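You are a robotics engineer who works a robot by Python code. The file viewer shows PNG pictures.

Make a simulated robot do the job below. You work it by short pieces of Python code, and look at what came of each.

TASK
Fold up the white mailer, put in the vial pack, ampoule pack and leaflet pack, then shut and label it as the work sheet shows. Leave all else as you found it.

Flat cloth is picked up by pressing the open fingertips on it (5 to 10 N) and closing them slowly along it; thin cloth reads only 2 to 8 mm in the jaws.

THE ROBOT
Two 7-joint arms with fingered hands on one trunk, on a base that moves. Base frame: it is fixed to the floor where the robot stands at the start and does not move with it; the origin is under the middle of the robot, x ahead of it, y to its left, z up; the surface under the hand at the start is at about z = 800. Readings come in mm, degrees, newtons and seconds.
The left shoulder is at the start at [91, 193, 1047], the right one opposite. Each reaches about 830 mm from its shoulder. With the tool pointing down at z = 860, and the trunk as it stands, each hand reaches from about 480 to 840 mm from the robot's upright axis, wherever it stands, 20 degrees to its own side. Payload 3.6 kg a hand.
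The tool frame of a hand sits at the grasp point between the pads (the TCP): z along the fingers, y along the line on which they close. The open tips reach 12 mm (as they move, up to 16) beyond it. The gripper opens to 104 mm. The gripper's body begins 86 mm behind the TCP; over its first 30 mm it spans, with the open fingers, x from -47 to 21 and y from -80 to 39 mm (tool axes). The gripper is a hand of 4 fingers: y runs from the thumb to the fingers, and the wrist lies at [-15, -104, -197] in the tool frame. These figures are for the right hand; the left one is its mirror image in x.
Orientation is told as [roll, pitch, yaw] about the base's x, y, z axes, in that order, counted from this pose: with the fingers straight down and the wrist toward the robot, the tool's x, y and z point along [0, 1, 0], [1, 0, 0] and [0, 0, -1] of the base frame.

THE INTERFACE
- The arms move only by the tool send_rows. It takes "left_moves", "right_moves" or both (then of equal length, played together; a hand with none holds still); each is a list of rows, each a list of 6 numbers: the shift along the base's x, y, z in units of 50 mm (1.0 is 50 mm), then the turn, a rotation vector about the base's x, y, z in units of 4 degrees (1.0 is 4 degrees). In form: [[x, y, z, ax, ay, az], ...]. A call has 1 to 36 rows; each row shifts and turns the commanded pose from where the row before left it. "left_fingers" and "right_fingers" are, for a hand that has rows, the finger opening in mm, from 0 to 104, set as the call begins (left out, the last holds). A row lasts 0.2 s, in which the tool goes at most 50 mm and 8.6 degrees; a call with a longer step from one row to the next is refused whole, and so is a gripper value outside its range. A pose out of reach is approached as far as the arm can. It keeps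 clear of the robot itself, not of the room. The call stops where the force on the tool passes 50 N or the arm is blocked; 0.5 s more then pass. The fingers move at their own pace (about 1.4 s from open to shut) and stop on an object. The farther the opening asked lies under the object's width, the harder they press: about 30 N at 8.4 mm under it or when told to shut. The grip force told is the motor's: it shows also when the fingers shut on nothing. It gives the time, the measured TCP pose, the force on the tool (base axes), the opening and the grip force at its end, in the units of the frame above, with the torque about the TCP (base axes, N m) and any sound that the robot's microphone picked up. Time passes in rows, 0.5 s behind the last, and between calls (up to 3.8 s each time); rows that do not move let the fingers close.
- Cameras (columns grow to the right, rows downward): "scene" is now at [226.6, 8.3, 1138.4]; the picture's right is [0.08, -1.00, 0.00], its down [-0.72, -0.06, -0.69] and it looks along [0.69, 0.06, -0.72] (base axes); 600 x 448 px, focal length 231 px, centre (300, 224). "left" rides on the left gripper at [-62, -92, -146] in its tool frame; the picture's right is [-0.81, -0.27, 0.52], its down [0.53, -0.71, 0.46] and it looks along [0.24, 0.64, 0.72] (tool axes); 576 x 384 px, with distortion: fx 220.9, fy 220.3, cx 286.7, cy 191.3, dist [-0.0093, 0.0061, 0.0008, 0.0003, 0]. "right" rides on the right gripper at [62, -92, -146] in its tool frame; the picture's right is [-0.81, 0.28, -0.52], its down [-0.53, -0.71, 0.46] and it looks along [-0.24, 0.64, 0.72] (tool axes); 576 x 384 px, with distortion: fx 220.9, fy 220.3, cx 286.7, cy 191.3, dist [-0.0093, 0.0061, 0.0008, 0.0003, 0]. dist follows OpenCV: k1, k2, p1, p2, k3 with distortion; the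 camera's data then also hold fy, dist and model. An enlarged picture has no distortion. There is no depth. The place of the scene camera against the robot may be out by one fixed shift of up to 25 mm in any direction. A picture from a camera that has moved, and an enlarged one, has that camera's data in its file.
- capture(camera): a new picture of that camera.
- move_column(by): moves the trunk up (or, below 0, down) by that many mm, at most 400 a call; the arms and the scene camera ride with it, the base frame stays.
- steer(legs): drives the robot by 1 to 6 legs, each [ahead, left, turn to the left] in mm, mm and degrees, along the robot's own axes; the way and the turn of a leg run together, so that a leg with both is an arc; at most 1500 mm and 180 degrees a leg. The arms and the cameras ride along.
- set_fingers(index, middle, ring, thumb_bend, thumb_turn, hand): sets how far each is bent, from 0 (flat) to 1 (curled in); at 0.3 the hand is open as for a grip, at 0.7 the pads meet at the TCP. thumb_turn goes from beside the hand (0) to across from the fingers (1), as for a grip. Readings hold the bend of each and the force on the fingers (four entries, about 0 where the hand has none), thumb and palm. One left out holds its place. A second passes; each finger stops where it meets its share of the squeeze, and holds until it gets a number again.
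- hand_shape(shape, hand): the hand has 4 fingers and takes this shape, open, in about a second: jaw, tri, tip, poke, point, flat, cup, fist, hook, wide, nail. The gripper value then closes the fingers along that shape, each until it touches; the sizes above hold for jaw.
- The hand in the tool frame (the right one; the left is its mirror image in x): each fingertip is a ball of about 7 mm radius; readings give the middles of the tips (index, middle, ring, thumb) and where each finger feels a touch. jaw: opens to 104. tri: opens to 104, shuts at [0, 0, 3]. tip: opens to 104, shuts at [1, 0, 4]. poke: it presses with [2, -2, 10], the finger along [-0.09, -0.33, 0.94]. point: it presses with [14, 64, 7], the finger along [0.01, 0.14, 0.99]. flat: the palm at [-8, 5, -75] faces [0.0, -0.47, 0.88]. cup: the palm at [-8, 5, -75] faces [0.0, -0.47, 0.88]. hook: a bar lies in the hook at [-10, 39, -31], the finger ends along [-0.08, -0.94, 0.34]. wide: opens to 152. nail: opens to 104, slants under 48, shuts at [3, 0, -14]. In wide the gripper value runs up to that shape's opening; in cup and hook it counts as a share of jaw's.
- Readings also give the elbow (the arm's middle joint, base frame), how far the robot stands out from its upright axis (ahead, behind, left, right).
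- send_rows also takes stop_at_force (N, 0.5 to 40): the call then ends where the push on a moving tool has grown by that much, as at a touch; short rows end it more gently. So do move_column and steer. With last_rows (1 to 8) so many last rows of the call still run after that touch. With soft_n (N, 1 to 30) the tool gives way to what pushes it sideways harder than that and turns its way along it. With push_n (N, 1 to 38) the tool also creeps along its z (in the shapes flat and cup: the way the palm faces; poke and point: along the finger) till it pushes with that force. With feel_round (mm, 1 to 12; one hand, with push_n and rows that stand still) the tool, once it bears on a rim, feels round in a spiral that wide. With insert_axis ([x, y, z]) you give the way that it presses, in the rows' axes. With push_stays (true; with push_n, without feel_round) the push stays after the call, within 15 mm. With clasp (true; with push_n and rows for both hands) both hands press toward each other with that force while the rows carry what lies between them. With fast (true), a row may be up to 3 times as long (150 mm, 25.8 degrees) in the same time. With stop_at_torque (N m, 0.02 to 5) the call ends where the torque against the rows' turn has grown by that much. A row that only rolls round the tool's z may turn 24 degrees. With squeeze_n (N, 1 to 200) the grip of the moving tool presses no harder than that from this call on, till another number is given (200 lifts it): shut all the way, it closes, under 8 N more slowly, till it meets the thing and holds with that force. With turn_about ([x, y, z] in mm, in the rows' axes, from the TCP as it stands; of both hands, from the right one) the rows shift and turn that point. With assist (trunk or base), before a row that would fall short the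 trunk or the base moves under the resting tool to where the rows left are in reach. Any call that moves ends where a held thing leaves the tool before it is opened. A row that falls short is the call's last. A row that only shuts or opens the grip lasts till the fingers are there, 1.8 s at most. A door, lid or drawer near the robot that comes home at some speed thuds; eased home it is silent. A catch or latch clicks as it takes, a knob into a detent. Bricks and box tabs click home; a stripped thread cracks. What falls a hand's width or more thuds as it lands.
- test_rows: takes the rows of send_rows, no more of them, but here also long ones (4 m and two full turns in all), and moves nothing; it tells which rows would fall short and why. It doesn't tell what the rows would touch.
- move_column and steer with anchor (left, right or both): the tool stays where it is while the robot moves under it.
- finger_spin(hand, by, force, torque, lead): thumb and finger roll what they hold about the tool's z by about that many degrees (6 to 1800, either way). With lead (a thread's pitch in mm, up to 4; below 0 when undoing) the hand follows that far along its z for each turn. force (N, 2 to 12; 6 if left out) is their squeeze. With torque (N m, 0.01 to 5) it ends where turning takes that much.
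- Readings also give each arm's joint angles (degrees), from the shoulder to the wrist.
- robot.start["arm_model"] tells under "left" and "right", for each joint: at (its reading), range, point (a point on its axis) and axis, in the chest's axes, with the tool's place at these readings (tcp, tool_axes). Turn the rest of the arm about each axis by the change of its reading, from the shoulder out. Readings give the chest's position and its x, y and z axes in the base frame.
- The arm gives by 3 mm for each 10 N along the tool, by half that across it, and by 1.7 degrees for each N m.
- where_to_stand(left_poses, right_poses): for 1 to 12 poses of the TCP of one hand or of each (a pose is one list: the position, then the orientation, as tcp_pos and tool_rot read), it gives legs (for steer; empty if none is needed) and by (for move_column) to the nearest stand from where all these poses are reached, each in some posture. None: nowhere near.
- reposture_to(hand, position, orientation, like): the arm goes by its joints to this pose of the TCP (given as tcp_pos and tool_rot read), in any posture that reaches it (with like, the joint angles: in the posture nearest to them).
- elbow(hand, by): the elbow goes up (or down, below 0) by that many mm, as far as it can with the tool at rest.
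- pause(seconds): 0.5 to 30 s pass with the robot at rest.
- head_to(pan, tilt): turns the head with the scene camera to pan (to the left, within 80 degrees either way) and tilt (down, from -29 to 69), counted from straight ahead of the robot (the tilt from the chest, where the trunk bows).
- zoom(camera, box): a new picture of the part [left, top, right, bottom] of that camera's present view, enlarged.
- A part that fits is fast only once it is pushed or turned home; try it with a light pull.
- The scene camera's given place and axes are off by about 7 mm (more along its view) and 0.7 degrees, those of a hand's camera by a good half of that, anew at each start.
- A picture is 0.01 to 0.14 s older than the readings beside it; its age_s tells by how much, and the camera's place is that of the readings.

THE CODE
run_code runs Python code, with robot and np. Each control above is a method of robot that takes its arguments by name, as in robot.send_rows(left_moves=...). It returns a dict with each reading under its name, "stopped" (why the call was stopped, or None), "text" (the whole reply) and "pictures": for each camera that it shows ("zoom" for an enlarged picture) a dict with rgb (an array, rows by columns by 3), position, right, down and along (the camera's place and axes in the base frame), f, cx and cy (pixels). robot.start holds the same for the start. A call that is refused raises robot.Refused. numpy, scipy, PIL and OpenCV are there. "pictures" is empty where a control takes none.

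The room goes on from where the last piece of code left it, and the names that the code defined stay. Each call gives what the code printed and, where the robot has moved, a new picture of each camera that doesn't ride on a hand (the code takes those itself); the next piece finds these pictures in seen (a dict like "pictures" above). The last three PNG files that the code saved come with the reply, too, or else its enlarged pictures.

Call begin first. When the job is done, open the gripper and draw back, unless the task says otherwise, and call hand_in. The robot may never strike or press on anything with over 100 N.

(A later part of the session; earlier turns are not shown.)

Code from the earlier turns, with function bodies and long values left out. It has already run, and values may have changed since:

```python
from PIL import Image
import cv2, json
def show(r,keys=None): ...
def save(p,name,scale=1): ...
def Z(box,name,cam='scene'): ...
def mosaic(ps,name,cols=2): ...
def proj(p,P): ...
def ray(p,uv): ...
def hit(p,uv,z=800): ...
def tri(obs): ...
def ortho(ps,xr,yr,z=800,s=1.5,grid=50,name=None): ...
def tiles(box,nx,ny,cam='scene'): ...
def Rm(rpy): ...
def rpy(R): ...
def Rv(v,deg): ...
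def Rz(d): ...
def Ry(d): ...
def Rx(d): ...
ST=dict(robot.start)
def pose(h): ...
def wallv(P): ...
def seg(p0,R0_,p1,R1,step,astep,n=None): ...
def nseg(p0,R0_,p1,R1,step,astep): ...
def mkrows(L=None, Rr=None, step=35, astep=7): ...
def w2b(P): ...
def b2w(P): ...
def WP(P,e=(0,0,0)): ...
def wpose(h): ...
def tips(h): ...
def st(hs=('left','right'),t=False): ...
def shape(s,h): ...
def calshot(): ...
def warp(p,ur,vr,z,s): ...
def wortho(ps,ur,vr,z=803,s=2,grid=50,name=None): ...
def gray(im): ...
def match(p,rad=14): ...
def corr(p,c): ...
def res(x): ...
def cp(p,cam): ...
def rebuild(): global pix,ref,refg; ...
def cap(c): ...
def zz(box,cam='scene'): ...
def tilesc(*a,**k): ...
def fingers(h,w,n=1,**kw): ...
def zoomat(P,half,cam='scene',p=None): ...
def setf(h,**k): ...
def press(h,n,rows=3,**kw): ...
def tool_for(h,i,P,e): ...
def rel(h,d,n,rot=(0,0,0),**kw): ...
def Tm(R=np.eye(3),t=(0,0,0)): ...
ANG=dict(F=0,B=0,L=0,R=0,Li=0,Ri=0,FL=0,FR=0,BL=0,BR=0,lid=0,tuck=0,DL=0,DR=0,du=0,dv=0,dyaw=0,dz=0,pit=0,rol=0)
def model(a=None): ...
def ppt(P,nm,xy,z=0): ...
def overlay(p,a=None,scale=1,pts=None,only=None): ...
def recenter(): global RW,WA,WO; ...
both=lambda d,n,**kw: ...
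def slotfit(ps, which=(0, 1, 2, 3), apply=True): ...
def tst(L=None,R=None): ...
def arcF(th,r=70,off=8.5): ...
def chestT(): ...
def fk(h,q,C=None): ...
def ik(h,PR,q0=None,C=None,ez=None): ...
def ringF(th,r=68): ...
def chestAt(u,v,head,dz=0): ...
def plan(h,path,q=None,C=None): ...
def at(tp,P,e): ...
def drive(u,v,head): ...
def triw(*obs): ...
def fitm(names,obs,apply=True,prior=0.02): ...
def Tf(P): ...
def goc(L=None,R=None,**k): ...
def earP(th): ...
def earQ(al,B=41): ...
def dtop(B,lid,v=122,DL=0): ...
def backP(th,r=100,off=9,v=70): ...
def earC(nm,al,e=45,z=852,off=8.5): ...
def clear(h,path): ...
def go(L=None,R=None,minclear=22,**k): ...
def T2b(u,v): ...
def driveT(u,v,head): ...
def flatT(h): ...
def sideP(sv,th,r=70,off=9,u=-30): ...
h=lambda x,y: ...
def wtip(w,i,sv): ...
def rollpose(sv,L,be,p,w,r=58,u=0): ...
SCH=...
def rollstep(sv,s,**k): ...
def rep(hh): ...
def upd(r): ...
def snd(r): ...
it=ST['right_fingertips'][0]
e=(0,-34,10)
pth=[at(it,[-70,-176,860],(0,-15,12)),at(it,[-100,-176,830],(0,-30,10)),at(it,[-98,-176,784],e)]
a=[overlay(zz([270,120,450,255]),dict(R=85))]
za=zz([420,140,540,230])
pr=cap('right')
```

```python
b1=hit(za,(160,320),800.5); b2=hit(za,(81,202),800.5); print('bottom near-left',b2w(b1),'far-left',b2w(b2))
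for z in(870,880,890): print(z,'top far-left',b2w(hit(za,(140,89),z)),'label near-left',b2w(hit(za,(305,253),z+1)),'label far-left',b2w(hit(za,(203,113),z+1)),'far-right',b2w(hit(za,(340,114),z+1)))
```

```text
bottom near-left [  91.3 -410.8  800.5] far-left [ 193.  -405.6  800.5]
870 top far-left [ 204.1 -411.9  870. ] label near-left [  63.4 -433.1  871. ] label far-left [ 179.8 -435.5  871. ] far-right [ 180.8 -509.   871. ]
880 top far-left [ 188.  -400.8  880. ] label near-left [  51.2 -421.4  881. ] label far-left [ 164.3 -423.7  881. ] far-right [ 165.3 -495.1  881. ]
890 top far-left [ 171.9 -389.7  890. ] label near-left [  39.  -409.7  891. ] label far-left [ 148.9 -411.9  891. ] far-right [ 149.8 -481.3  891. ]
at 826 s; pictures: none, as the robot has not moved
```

```python
go(L=[([6,9,835],(0,0,-88))],step=10); fingers('left',60,3)
go(L=[([0,36,835],(0,0,-62))],step=10,astep=4)
go(R=([-190,-310,885],(0,-22,70)),step=25)
r=upd(robot.steer(legs=[[50,0,0]],anchor='left')); print(r['stopped'],b2w(list(ST['robot x, y, heading'][:2])+[0]))
goc(L=[([0,39,821],(0,0,-62))],step=10)
press('left',20,8,push_stays=True); st(t=True)
def rollstep(sv,s,u=0,**k):
    hh='left' if sv>0 else 'right'; PR,f,t=rollpose(sv,*s,u=u)
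    kw={('L' if sv>0 else 'R'):PR,hh+'_fingers':s[3]}
    r=go(step=5,astep=2,hold=2,**kw,**k); print(s,end=' '); rep(hh); return r
PR,f,t=rollpose(-1,48,0,30,152,u=-8); plan('right',[(PR[0]+[-110,0,0],PR[1]),PR]); print(clear('right',[PR]))
go(R=[(PR[0]+[-110,0,0],PR[1]),PR],step=15); st(['right'],t=True)
Image.fromarray(overlay(zz([250,130,570,369]),None,1.5)).save('o1.png')
```

```text
None [-525.    -6.2    0. ]
left [ -0.   36.3 814.9] [  0.5  -0.4 -62.1] F [-1.5  1.3 20.1] w 59.5 jaw ff [1.8, 6.7, 0.0, 0.0, 12.0, 0.0] elb [-255.6  302.8  919.9] wall 188
  tips [[12.4, 1.6, 811.4], [27.0, 8.2, 811.4], [41.8, 14.7, 815.1], [-17.9, 70.5, 811.3]] J [69.2, 23.9, -38.5, 97.5, 56.2, -77.2, -20.2]
right [-142.6 -310.2  884.5] [ -0.3 -21.8  69.4] F [-0.1 -0.4  0.3] w 152.0 wide ff [0.0, 0.0, 0.0, 0.0, 0.1, 0.1] elb [-459.4 -440.4  934.8] 
  tips [[-122.5, -241.7, 929.1], [-107.0, -246.9, 927.4], [-92.1, -252.2, 931.7], [-171.8, -387.9, 867.7]] J [19.1, 48.0, 29.1, 109.2, 107.4, -87.7, -61.7]
r [  37   44   12   91  111 -103  -78] err 0.0 elb [-392. -415.  918.] wr [-114. -472.  974.] wall -527
r [  66   37   -2   60  100 -108  -87] err 0.0 elb [-278. -382.  950.] wr [  -4. -472.  974.] wall -496
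46.51607535607718
right [ -17.7 -283.8  856.9] [  0.4 -30.1  89.9] F [-0.  -0.1  0. ] w 152.0 wide ff [0.1, 0.0, 0.1, 0.0, 0.0, 0.0] elb [-277.9 -389.9  956. ] 
  tips [[-22.7, -219.7, 911.4], [-6.4, -218.9, 909.5], [9.5, -219.2, 913.7], [-17.6, -363.5, 828.3]] J [67.1, 39.6, -7.1, 59.5, 104.4, -105.4, -87.2]
at 844 s; pictures: scene, o1.png
```

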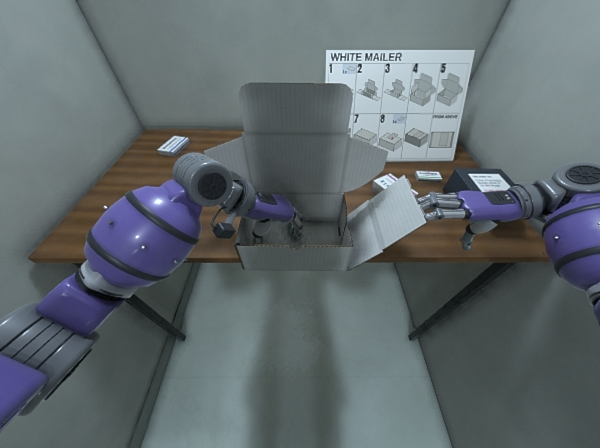

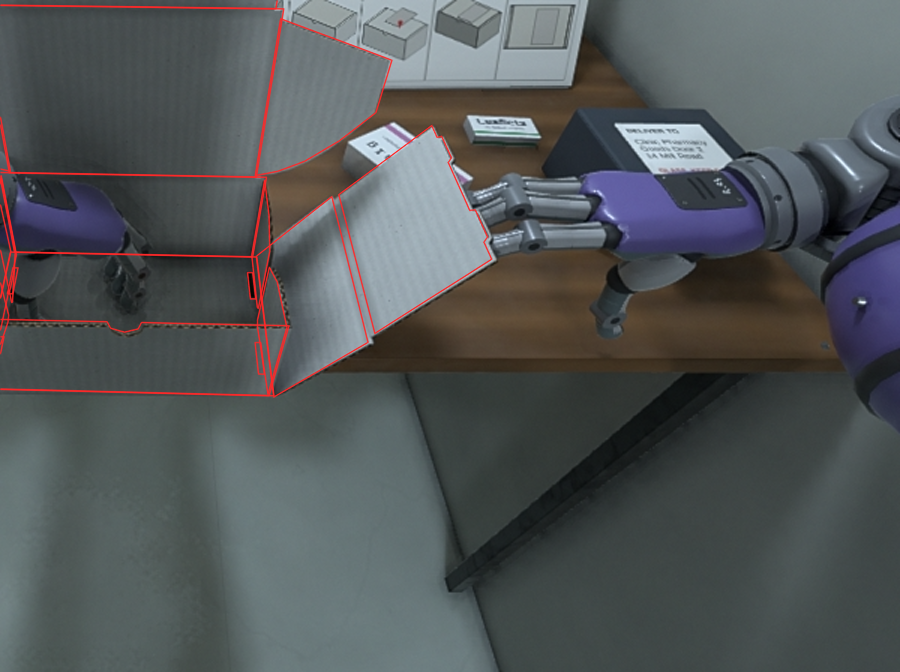

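```python
for s in SCH[1:11]:
    r=rollstep(-1,s,u=-2,stop_at_force=7)
    if r['stopped']: break
a=[overlay(zz([230,150,410,284]),dict(R=s[0],Ri=s[1])),overlay(cap('left'),dict(R=s[0],Ri=s[1]))]
mosaic(a,'m1')
```

```text
(60, 8, 35, 152) tip [  -3.5 -187.   933.5] thumb [ -13.8 -323.8  839.8] F [ 0.3 -0.1  0.1] ff [0.0, 0.1, 0.0, 0.0, 0.0, 0.0] w 152.0 grip 0.1
(75, 18, 35, 152) tip [   0.7 -136.8  949. ] thumb [ -10.8 -273.8  855.6] F [ 0.1 -0.1 -0.7] ff [0.4, 0.0, 0.0, 0.0, 0.1, 0.0] w 152.0 grip 0.0
(88, 28, 35, 152) tip [ -2.8 -93.  950.2] thumb [ -14.3 -229.8  856.6] F [-0.8 -1.1 -0.6] ff [0.1, 1.2, 0.0, 0.0, 0.1, 0.0] w 151.2 grip 0.1
(90, 42, 35, 152) tip [ -2.9 -75.6 945.2] thumb [ -14.  -213.3  850. ] F [-0.2 -1.6  1.4] ff [0.0, 1.7, 0.1, 0.0, 0.1, 0.0] w 152.1 grip 0.0
(90, 56, 37, 135) tip [ -2.5 -60.7 935.4] thumb [ -13.7 -182.   845.1] F [ 0.4 -1.5  0.6] ff [0.1, 1.3, 0.0, 0.0, 0.0, 0.1] w 134.8 grip 0.0
(90, 70, 40, 108) tip [ -1.6 -51.6 924.4] thumb [ -10.8 -148.8  847. ] F [-0.5 -1.   1.3] ff [0.1, 1.2, 0.0, 0.0, 0.0, 0.0] w 106.9 grip 0.0
(90, 84, 40, 86) tip [ -1.3 -45.4 909. ] thumb [ -13.3 -124.2  845.1] F [-0.9  0.2  1.7] ff [0.5, 0.9, 0.1, 0.1, 0.0, 0.0] w 83.8 grip 0.0
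(90, 98, 35, 73) tip [ -1.2 -47.9 894.4] thumb [ -13.  -116.3  848.2] F [ 0.2 -0.6 -0.1] ff [1.4, 0.2, 0.3, 0.1, 2.0, 0.1] w 67.2 grip 3.3
(90, 112, 28, 65) tip [ -2.5 -46.9 880.8] thumb [ -13.8 -116.3  843.3] F [ 0.6 -1.7  2.6] ff [0.5, 0.0, 1.1, 0.1, 0.9, 0.0] w 62.7 grip 0.6
(90, 126, 20, 56) tip [ -2.8 -51.5 864.9] thumb [ -13.6 -115.5  842.3] F [-0.5  0.1  2.6] ff [1.0, 0.1, 0.1, 0.0, 0.9, 0.1] w 53.5 grip 1.1
at 863 s; pictures: scene, m1.png
```

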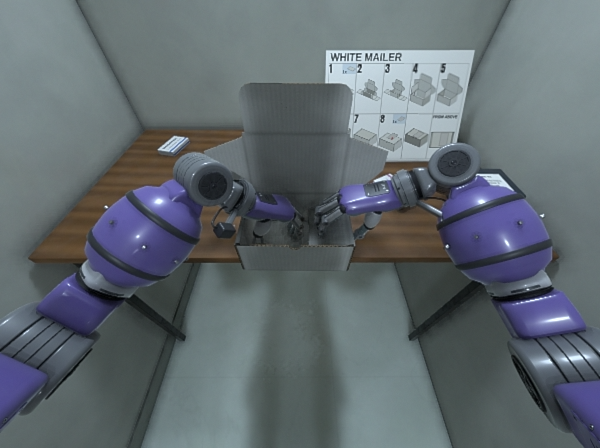

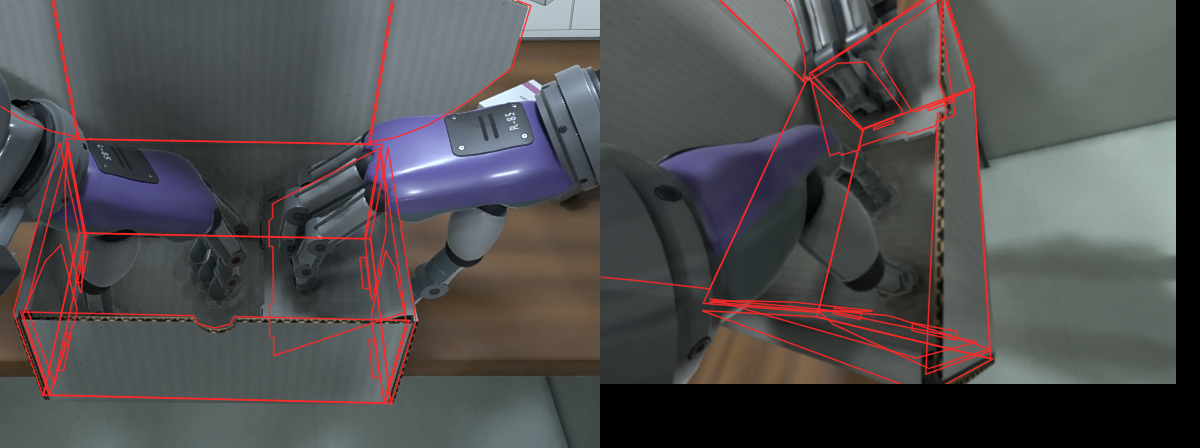

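```python
for s in [(90,140,12,45),(90,152,5,35),(90,161,0,28)]:
    r=rollstep(-1,s,u=-2,squeeze_n=14)
    if r['stopped']: break
PR,f,t=rollpose(-1,90,176,0,14,u=-2)
go(R=(PR[0]+[0,2,6],PR[1]),step=3,right_fingers=18); rep('right')
for n in (22,30,30):
    r=fingers('right',0,6,squeeze_n=n); rep('right')
r=fingers('right',22,4); rep('right')
r=fingers('right',45,4,squeeze_n=200); rep('right')
mosaic([zoomat([0,-90,810],70,'left'),zz([270,180,390,270])],'m1')
```

```text
(90, 140, 12, 45) tip [ -1.3 -58.1 854.2] thumb [ -11.2 -115.6  842.6] F [-1.5 -0.5  1.5] ff [1.3, 0.1, 0.1, 0.0, 1.3, 0.0] w 42.2 grip 0.8
(90, 152, 5, 35) tip [ -3.4 -68.2 846. ] thumb [ -13.4 -116.8  842.1] F [ 1.2 -0.4  0.5] ff [1.2, 0.0, 0.0, 0.0, 0.8, 0.0] w 36.4 grip 3.8
(90, 161, 0, 28) tip [ -0.2 -74.8 838.4] thumb [ -12.6 -116.3  839.6] F [0.3 1.3 1.3] ff [1.4, 0.1, 0.0, 0.0, 0.7, 0.1] w 28.1 grip 2.1
tip [ -1.3 -81.1 839.8] thumb [ -13.7 -115.9  840.3] F [1.2 4.8 0.5] ff [7.9, 3.5, 1.2, 0.0, 9.1, 0.0] w 22.5 grip 13.9
tip [ -0.8 -85.2 838.6] thumb [ -11.7 -116.5  840.2] F [1.4 1.8 0.2] ff [11.2, 4.5, 3.4, 0.1, 16.2, 0.0] w 19.3 grip 22.1
>> heard: click, click
tip [ -2.2 -95.2 840.6] thumb [ -13.4 -113.8  841.7] F [-1.8 -3.1  0.2] ff [14.2, 5.7, 1.5, 0.1, 24.4, 0.0] w 8.7 grip 30.0
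tip [ -4.1 -95.  840.9] thumb [ -13.3 -113.7  841.8] F [-1.2 -2.3 -0.2] ff [13.8, 5.6, 3.2, 0.1, 25.0, 0.0] w 9.0 grip 29.7
>> heard: click, click
tip [ -2.8 -85.6 838. ] thumb [ -13.9 -122.9  838.6] F [1.  0.  0.5] ff [0.0, 0.0, 0.0, 0.1, 0.0, 0.0] w 21.6 grip 0.1
tip [ -3.1 -73.9 837.8] thumb [ -13.8 -132.8  839.1] F [-0.2 -0.1  0. ] ff [0.0, 0.0, 0.1, 0.0, 0.1, 0.0] w 44.0 grip 0.1
at 878 s; pictures: scene, m1.png
```

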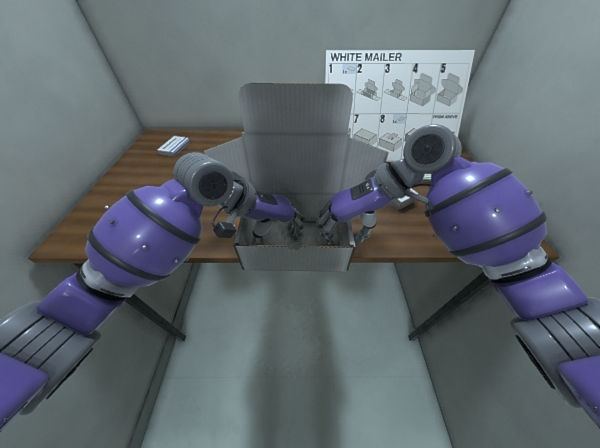

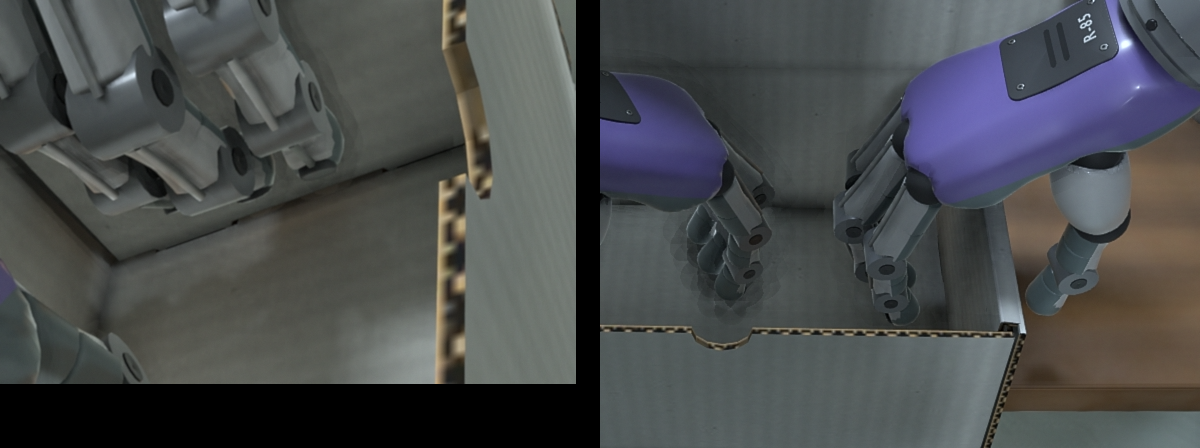

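```python
ANG.update(R=90,Ri=180)
go(R=[([-13,-103,935],(0,0,90)),([-20,-150,950],(0,0,70))],step=20)
go(L=[([0,37,835],(0,0,-62))],step=10)
go(L=[([0,37,850],(0,0,-62)),([-5,37,940],(0,0,-62)),([-20,150,950],(0,0,-70))],step=25)
shape('jaw','right')
go(L=([10,110,925],(0,-5,-62)),R=([10,-110,925],(0,-5,62)),step=20); st()
mosaic([zoomat([0,100,812],70,'right'),zoomat([0,-100,812],70,'left'),zoomat([0,100,850],70,'scene'),zoomat([0,-100,850],70,'scene')],'m1')
```

```text
left [ 10.9 109.7 924.1] [ -0.3  -4.8 -62.2] F [-0.1  0.   0.3] w 60.1 jaw ff [0.1, 0.1, 0.1, 0.0, 0.1, 0.0] elb [-244.5  342.6  958.6] wall 228
right [   9.6 -109.5  925.6] [ 0.2 -4.9 62. ] F [-0.5  0.3  0.6] w 96.0 jaw ff [0.0, 0.0, 0.1, 0.0, 0.0, 0.1] elb [-244.8 -357.7  962.6]
at 887 s; pictures: scene, m1.png
```

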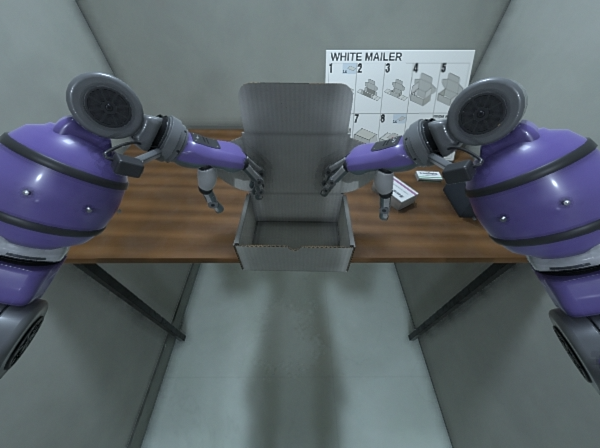

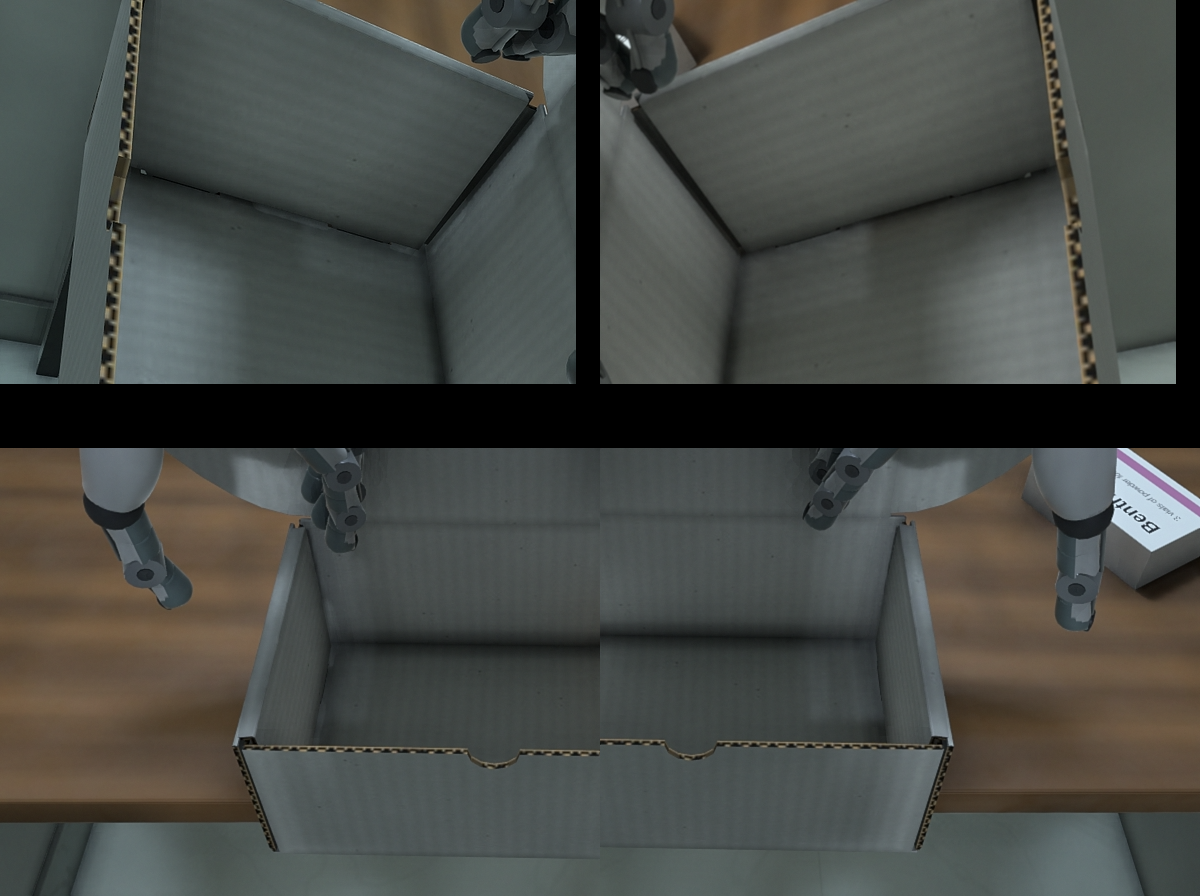

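```python
go(R=([-30,-200,950],(0,0,50)),step=25)
fingers('left',45,3)
goc(L=[([-10,104,925],(0,0,-90)),([-10,104,843],(0,0,-90))],step=20)
fingers('left',0,6,squeeze_n=30); rep('left')
fingers('left',0,4,squeeze_n=6); rep('left')
fingers('left',0,4,squeeze_n=14); rep('left')
WO=T2b(445,-110); WA=12.3; RW=Rz(WA)
go(L=([-10,104,843],(0,0,-90)),step=5,astep=1); rep('left')
fingers('left',45,4,squeeze_n=200)
go(L=[([-10,104,930],(0,0,-90)),([-50,190,950],(0,0,-60))],step=20)
p3=zz([200,130,400,279]); p1=cap('left'); p2=cap('right')
mosaic([overlay(p3),zoomat([0,100,803],35,'right'),zoomat([0,-100,803],35,'left')],'m1',3)
```

```text
tip [  2.1  96.8 841.8] thumb [-10.9 114.9 842.7] F [ 0.4 -0.6 -0.1] ff [16.6, 8.1, 3.1, 0.1, 27.7, 0.1] w 3.9 grip 29.9
tip [  2.5  96.3 840.1] thumb [ -9.6 116.3 841.9] F [-0.6  0.2  0.3] ff [4.2, 2.0, 0.7, 0.0, 6.8, 0.1] w 4.2 grip 7.3
tip [  2.3  96.5 840. ] thumb [ -9.7 115.2 841.1] F [ 0.8  1.1 -0.2] ff [8.0, 3.6, 1.5, 0.0, 13.3, 0.1] w 4.4 grip 14.2
tip [  1.1  97.  838.7] thumb [-10.8 115.7 839.8] F [-1.3 -0.2  2.1] ff [7.8, 4.0, 1.9, 0.1, 13.8, 0.0] w 3.8 grip 13.9
at 908 s; pictures: scene, m1.png
```

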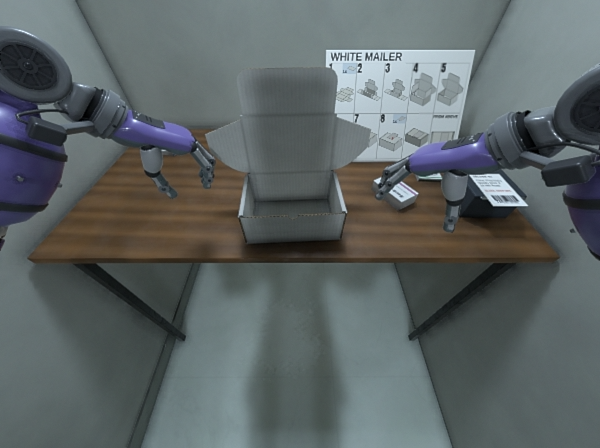

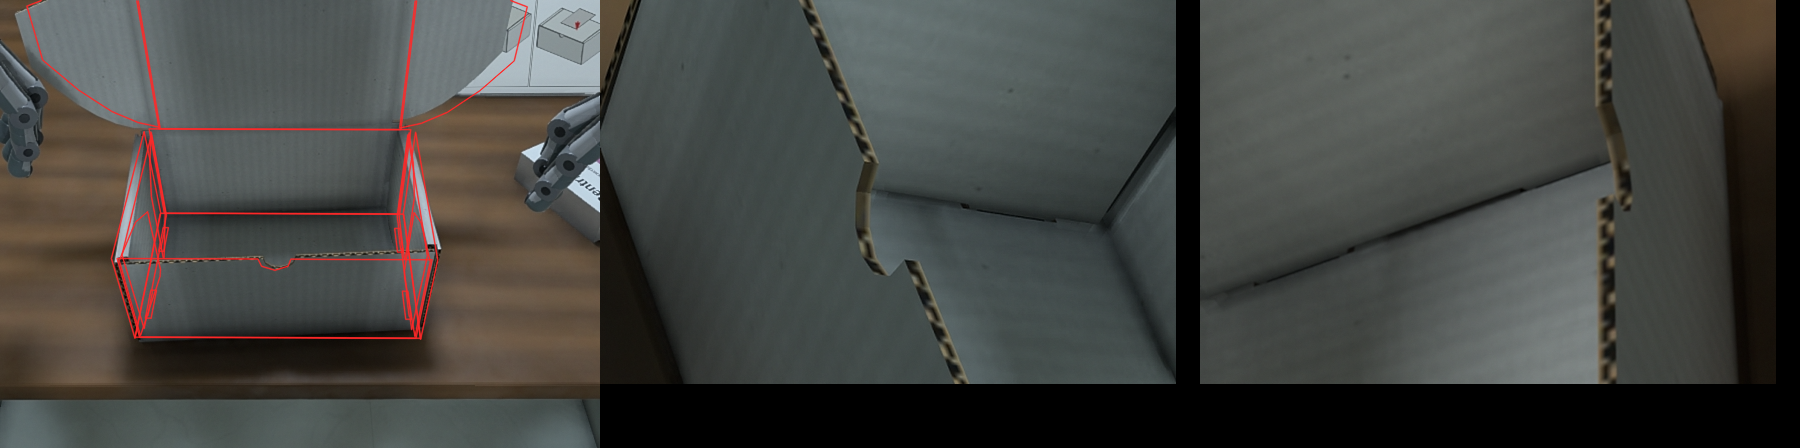

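```python
fitm(['du','dv','dyaw'],[(p3,(137,343),'floor',(-70.5,109)),(p3,(423,331),'floor',(-70.5,-109)),(p3,(117,263),'F',(87,-109)),(p3,(439,250),'F',(87,109))]); recenter()
go(R=([10,-10,880],(0,-10,70)),step=20) if False else None
go(R=[([-20,-60,950],(0,0,70)),([25,-5,905],(0,0,60))],step=20); st(['right'])
a=[zoomat([36,101,803],30,'right'),zoomat([-36,101,803],30,'right')]
go(R=[([10,-30,950],(0,0,60)),([-40,-200,950],(0,0,50))],step=25)
go(L=[([-20,60,950],(0,0,-70)),([25,5,905],(0,0,-60))],step=20)
a+=[zoomat([36,-101,803],30,'left'),zoomat([-36,-101,803],30,'left')]
go(L=[([10,30,950],(0,0,-60)),([-40,190,950],(0,0,-50))],step=25)
def enh(p,g=2.2): return np.clip(p['rgb'].astype(float)*g,0,255).astype(np.uint8)
mosaic([enh(x) for x in a],'m1')
```

```text
{'du': 2.0, 'dv': 1.3, 'dyaw': 3.4} res mm [0.8 0.4 1.2 0.6]
frame [459.8 -13.4   0. ] 15.69
right [ 26.2  -5.7 904.1] [ 0.3 -0.1 60.3] F [-0.2  0.4  0.2] w 96.0 jaw ff [0.0, 0.0, 0.3, 0.0, 0.1, 0.1] elb [-258.2 -225.6 1005.2]
at 923 s; pictures: scene, m1.png
```

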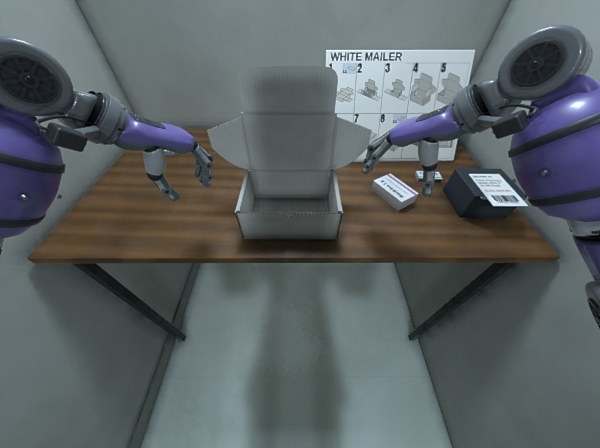

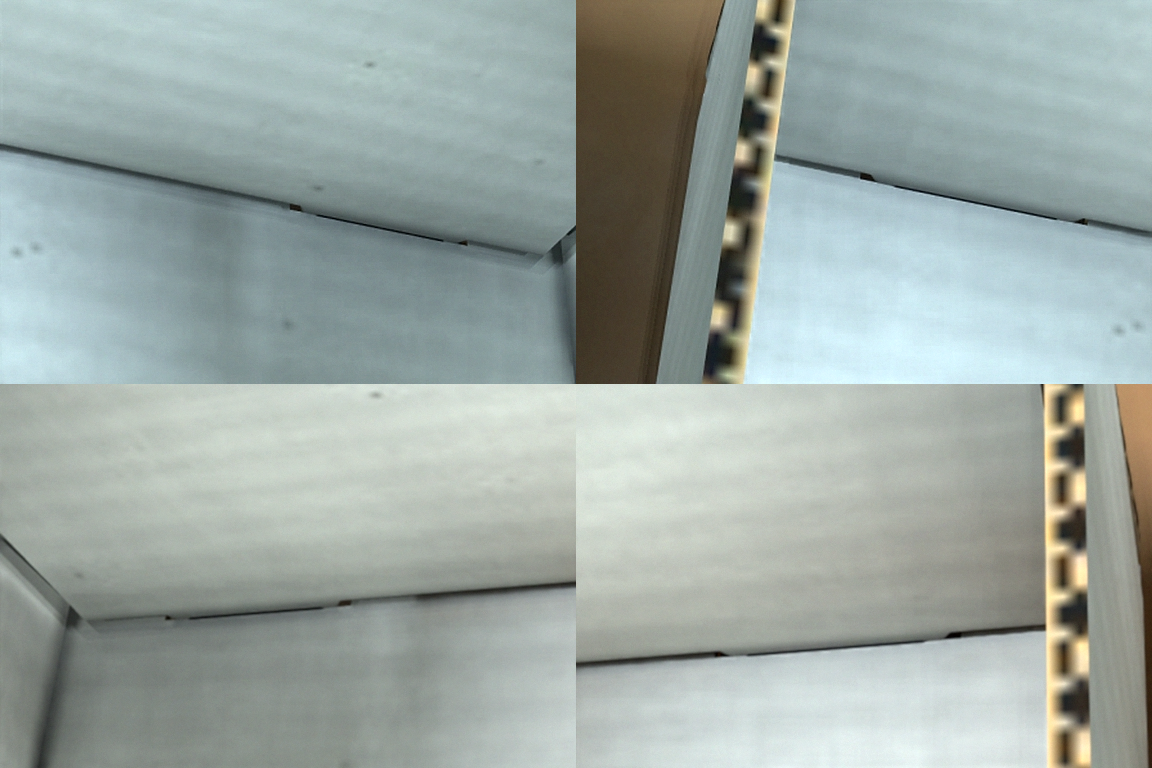

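```python
go(L=([-100,190,960],(0,0,-40)),R=([-100,-200,960],(0,0,30)),step=25)
driveT(-50,-125,0); st()
WT0=(WO.copy(),WA)
def Tw(u,v,z): return b2w(T2b(u,v))+[0,0,z]
za=zoomat(Tw(600,-400,815),55,'scene'); zc=zoomat(Tw(792,338,810),35,'scene')
go(L=(Tw(520,190,960),(0,5,15)),R=(Tw(490,-400,960),(0,5,-25)),step=25); st()
zb=zoomat(Tw(620,-420,815),100,'right'); zd=zoomat(Tw(792,338,810),60,'left')
mosaic([za,zb,zc,zd],'m1')
```

```text
base now W [-499.9   19.     0. ] -3.4 None
left [ -0.2 177.8 960.3] [  0.    0.  -39.7] F [-0.2 -0.4  0.1] w 43.9 jaw ff [0.0, 0.0, 0.0, 0.1, 0.0, 0.0] elb [-237.9  410.1  971.1] wall 285
right [   0.6 -210.5  962.6] [-0.2 -0.3 30.1] F [-0.7  0.3  1. ] w 96.0 jaw ff [0.0, 0.0, 0.1, 0.0, 0.0, 0.0] elb [-276.5 -403.5  984.9] 
left [ 92.8 293.2 960.8] [ 0.   5.  15.1] F [ 0.1 -0.1 -0.3] w 43.9 jaw ff [0.0, 0.0, 0.0, 0.0, 0.0, 0.1] elb [-205.4  395.5  997.6] wall 273
right [  22.4 -294.3  958.9] [ -0.1   5.  -24.9] F [-1.   0.3  0. ] w 96.0 jaw ff [0.0, 0.1, 0.0, 0.0, 0.0, 0.0] elb [-262.3 -410.7 1011.9]
at 931 s; pictures: scene, m1.png
```

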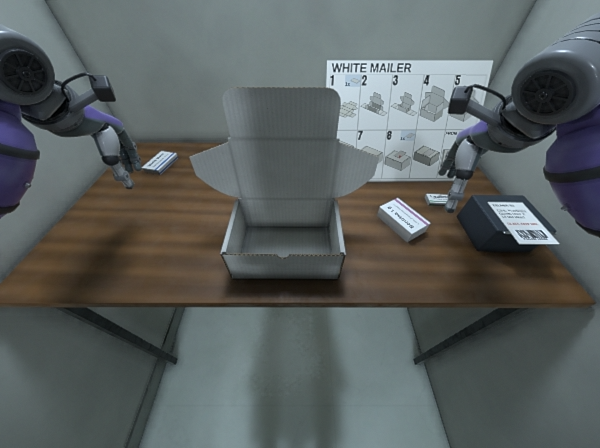

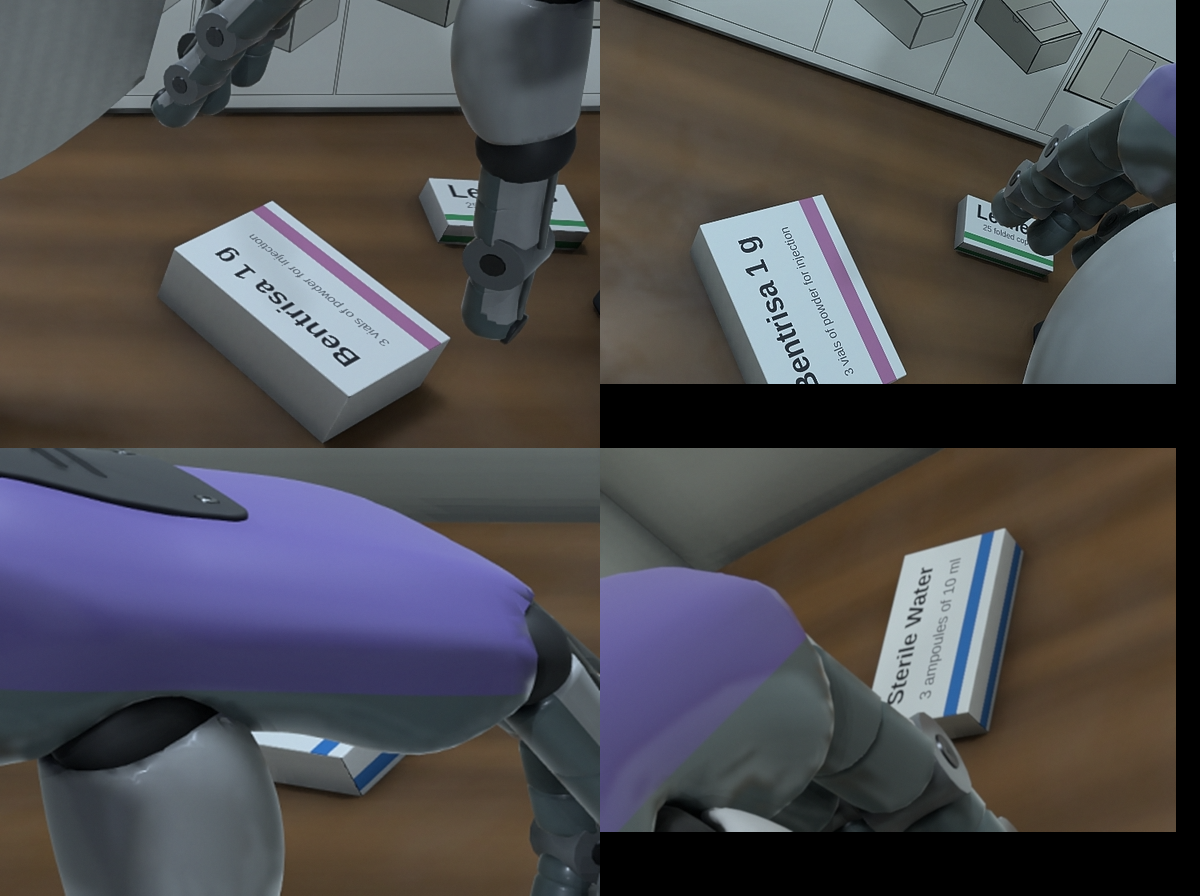

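```python
print(triw((za,(175,249)),(zb,(99,225))),triw((za,(273,201)),(zb,(222,194))),triw((za,(450,339)),(zb,(306,376))))
def packpose(p,uvs,z):
    Q=np.array([hit(p,uv,z) for uv in uvs]); c=Q.mean(0); e=[Q[(i+1)%4]-Q[i] for i in range(4)]; l=[np.linalg.norm(x) for x in e]
    i=0 if l[0]>l[1] else 1; d=e[i]-e[i+2]; a=np.degrees(np.arctan2(d[1],d[0]))
    print('centre',c,'T',Tf(c),'sides',np.round(l,1),'long axis (base) %.1f'%a); return c,a
VC,VA=packpose(za,[(175,249),(273,201),(450,339),(347,396)],829.5)
go(L=(Tw(480,230,900),(0,0,20)),R=(Tw(440,-330,1000),(0,0,10)),step=25)
zc=zoomat(Tw(792,338,810),32,'scene'); ze=zoomat(Tw(650,-490,810),28,'scene'); zf=zoomat(Tw(650,-490,810),45,'right')
mosaic([zc,ze,zf],'m1',3)
```

```text
(array([ 102.3, -224.2,  835. ]), array([0.7, 0.7])) (array([ 130.5, -277.6,  835.8]), array([0.7, 0.7])) (array([  43.6, -323.6,  834.4]), array([0.6, 0.6]))
centre [ 609.8 -259.8  829.5] T [ 542.4 -380.9] sides [ 62.2 100.1  61.7  99.1] long axis (base) -137.0
at 935 s; pictures: scene, m1.png
```

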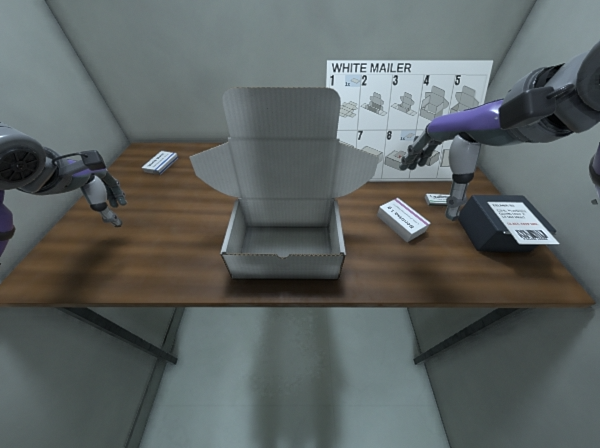

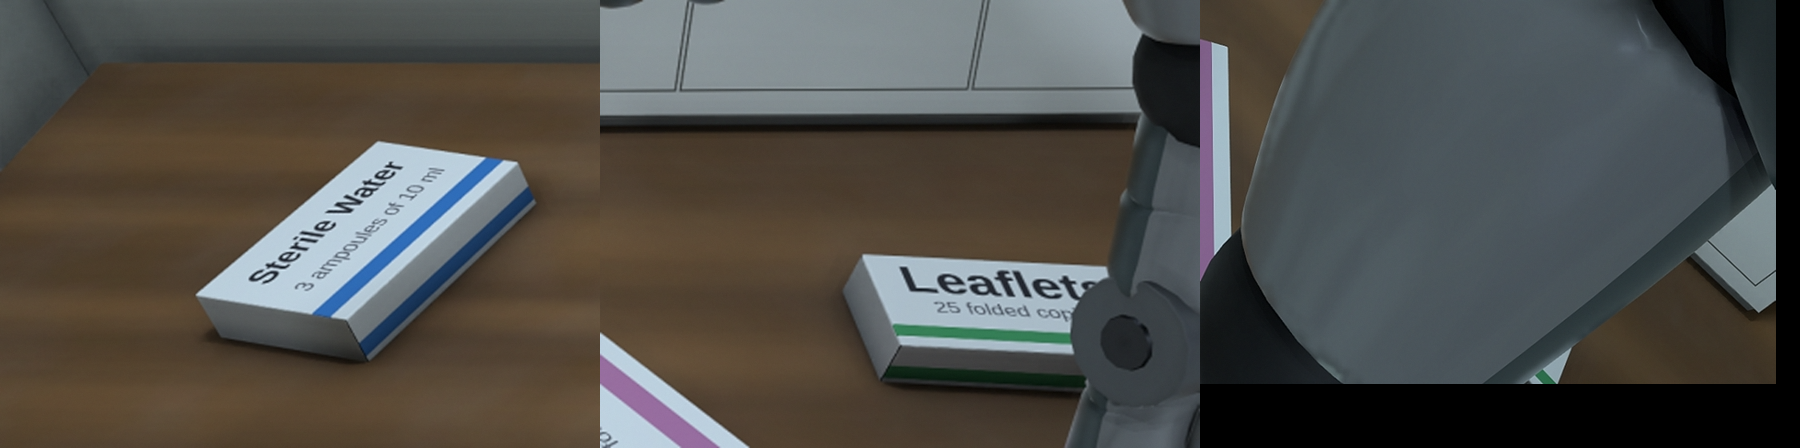

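```python
def height(p,bot,top):
    b=hit(p,bot,800.5); zs=np.arange(800,900,0.25); d=[np.linalg.norm((hit(p,top,z)-b)[:2]) for z in zs]; return zs[int(np.argmin(d))]
hv=height(za,(323,442),(347,396)); ha=height(zc,(368,360),(349,321)); hl=height(ze,(281,380),(301,345)); print(hv,ha,hl)
VC,VA=packpose(za,[(175,249),(273,201),(450,339),(347,396)],hv)
AC,AA=packpose(zc,[(196,295),(379,141),(518,162),(349,321)],ha)
print('leaf',Tf(hit(ze,(301,345),hl)),Tf(hit(ze,(263,254),hl)))
yv=43-90-WA; Pv=b2w(VC); Pv[2]=818
plan('right',[(Pv+[0,0,80],(0,0,yv)),(Pv,(0,0,yv))])
for p,R in [WP(b2w(AC),(0,0,90-WA)),WP(b2w(AC),(0,0,-WA))]: print(robot.where_to_stand(left_poses=[list(p)+list(rpy(R))])['text'])
```

```text
830.5 815.5 812.25
centre [ 608.7 -259.4  830.5] T [ 541.4 -380.3] sides [62.  99.9 61.6 98.8] long axis (base) -137.0
centre [702.4 469.9 815.5] T [784.8 313.6] sides [96.  55.9 96.2 57.6] long axis (base) -0.2
leaf [ 605.1 -471.9] [ 639.  -474.4]
r [  89   36  -51   94   26 -114   90] err 0.0 elb [-207. -357. 1013.] wr [  15. -191. 1095.] wall -478
r [  82   35  -55   90   21 -105   94] err 0.0 elb [-223. -352.  982.] wr [  15. -191. 1015.] wall -475
legs: [[300.0, 0.0, 0.0]]
by: 0.0
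legs: [[225.0, 150.0, 0.0]]
by: 0.0
at 937 s; pictures: scene
```

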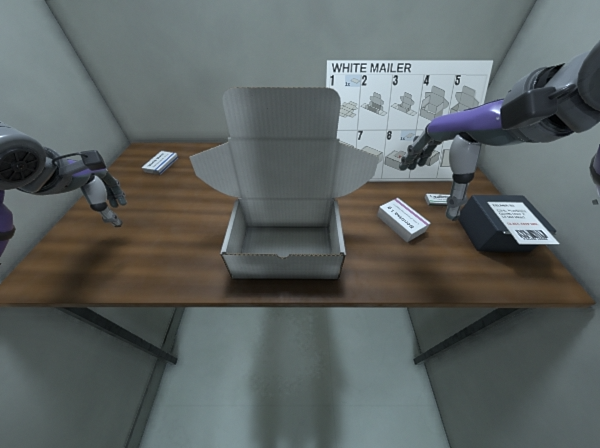

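```python
go(L=(Tw(400,150,950),(0,0,-20)),R=(Tw(420,-330,990),(0,0,40)),step=25)
driveT(10,-125,0)
yv=43+90-WA
pth=[(Pv+[-20,0,110],(0,0,90)),(Pv+[0,0,60],(0,0,yv))]
plan('right',pth+[(Pv,(0,0,yv))]); print(clear('right',pth))
fingers('right',90,3)
goc(R=pth,step=25); st(['right'],t=True)
def packlines(p,c,a,L,W_,z):
    im=p['rgb'].copy(); Rr=Rz(a); Q=[np.array([c[0],c[1],z])+Rr@[sx*L/2,sy*W_/2,0] for sx,sy in((1,1),(1,-1),(-1,-1),(-1,1))]
    cv2.polylines(im,[np.round((proj(p,np.array(Q))-0.5)*8).astype(np.int32)],True,(255,40,40),1,cv2.LINE_AA,3); return im
mosaic([packlines(cap('right'),VC,43,100,62,830.5)],'m1',1)
```

```text
base now W [-439.    8.    0.] -4.0 None
r [  81   43  -23   83   92 -107  -65] err 0.0 elb [-190. -404. 1004.] wr [  72. -382. 1125.] wall -524
r [  90   36  -38   62   90 -114  -98] err 0.0 elb [-146. -370. 1022.] wr [ 138. -363. 1075.] wall -488
r [  86   34  -40   57   87 -109 -105] err 0.0 elb [-151. -363. 1002.] wr [ 138. -363. 1015.] wall -480
111.4588284962606
right [  77.8 -277.4  876.8] [ -0.1   0.  117.3] F [0.  0.8 0.1] w 93.1 jaw ff [0.0, 0.0, 0.2, 0.1, 0.0, 0.0] elb [-148.3 -380.6 1039.4] 
  tips [[48.1, -234.1, 871.4], [64.7, -226.1, 872.5], [78.4, -216.8, 877.3], [102.2, -325.2, 873.5]] J [95.0, 39.5, -50.4, 61.9, 98.9, -108.2, -98.7]
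at 946 s; pictures: scene, m1.png
```

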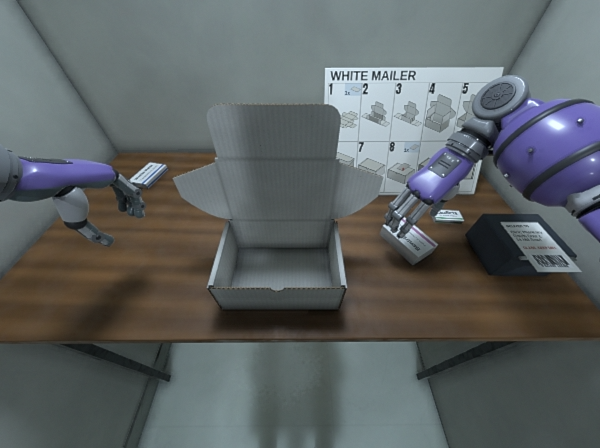

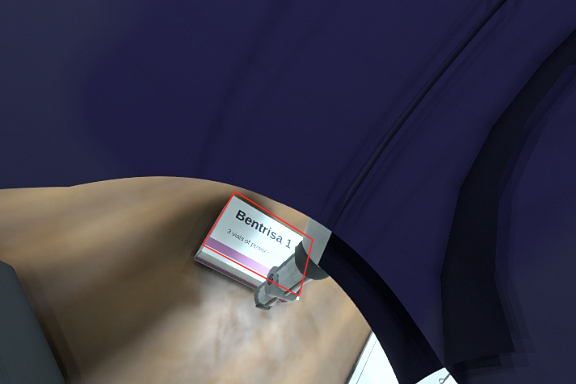

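```python
st('lr') if False else None
print(WO,WA,Pv,yv)
print(ANG)
```

```text
[459.8 -13.4   0. ] 15.693623713366609 [  76.8 -277.2  818. ] 117.3063762866334
{'F': 90, 'B': 87, 'L': 90, 'R': 90, 'Li': 180, 'Ri': 180, 'FL': 96, 'FR': 92, 'BL': 97.20297512472001, 'BR': 91, 'lid': 0.9191955018842135, 'tuck': 2, 'DL': 0, 'DR': -0.33684683747532634, 'du': 0, 'dv': 0, 'dyaw': 0, 'dz': 0, 'pit': 0, 'rol': 0}
at 946 s; pictures: none, as the robot has not moved
```

```python
st()
ps=cap('scene'); pr=cap('right')
save(ps['rgb'],'a.png') if False else None
```

```text
left [ 34.1 252.2 949.7] [  0.1   0.  -20.5] F [-0.5  0.5  0. ] w 43.9 jaw ff [0.1, 0.0, 0.1, 0.0, 0.0, 0.0] elb [-249.3  462.1  997. ] wall 336
right [  77.8 -277.4  876.8] [ -0.1   0.  117.3] F [0.  0.8 0.1] w 93.1 jaw ff [0.0, 0.0, 0.2, 0.1, 0.0, 0.0] elb [-148.3 -380.6 1039.4]
at 946 s; pictures: none, as the robot has not moved
```

```python
save(ps,'a',2); save(pr,'b',2); pl=cap('left'); save(pl,'c',2)
```

```text
at 946 s; pictures: a.png, b.png, c.png
```

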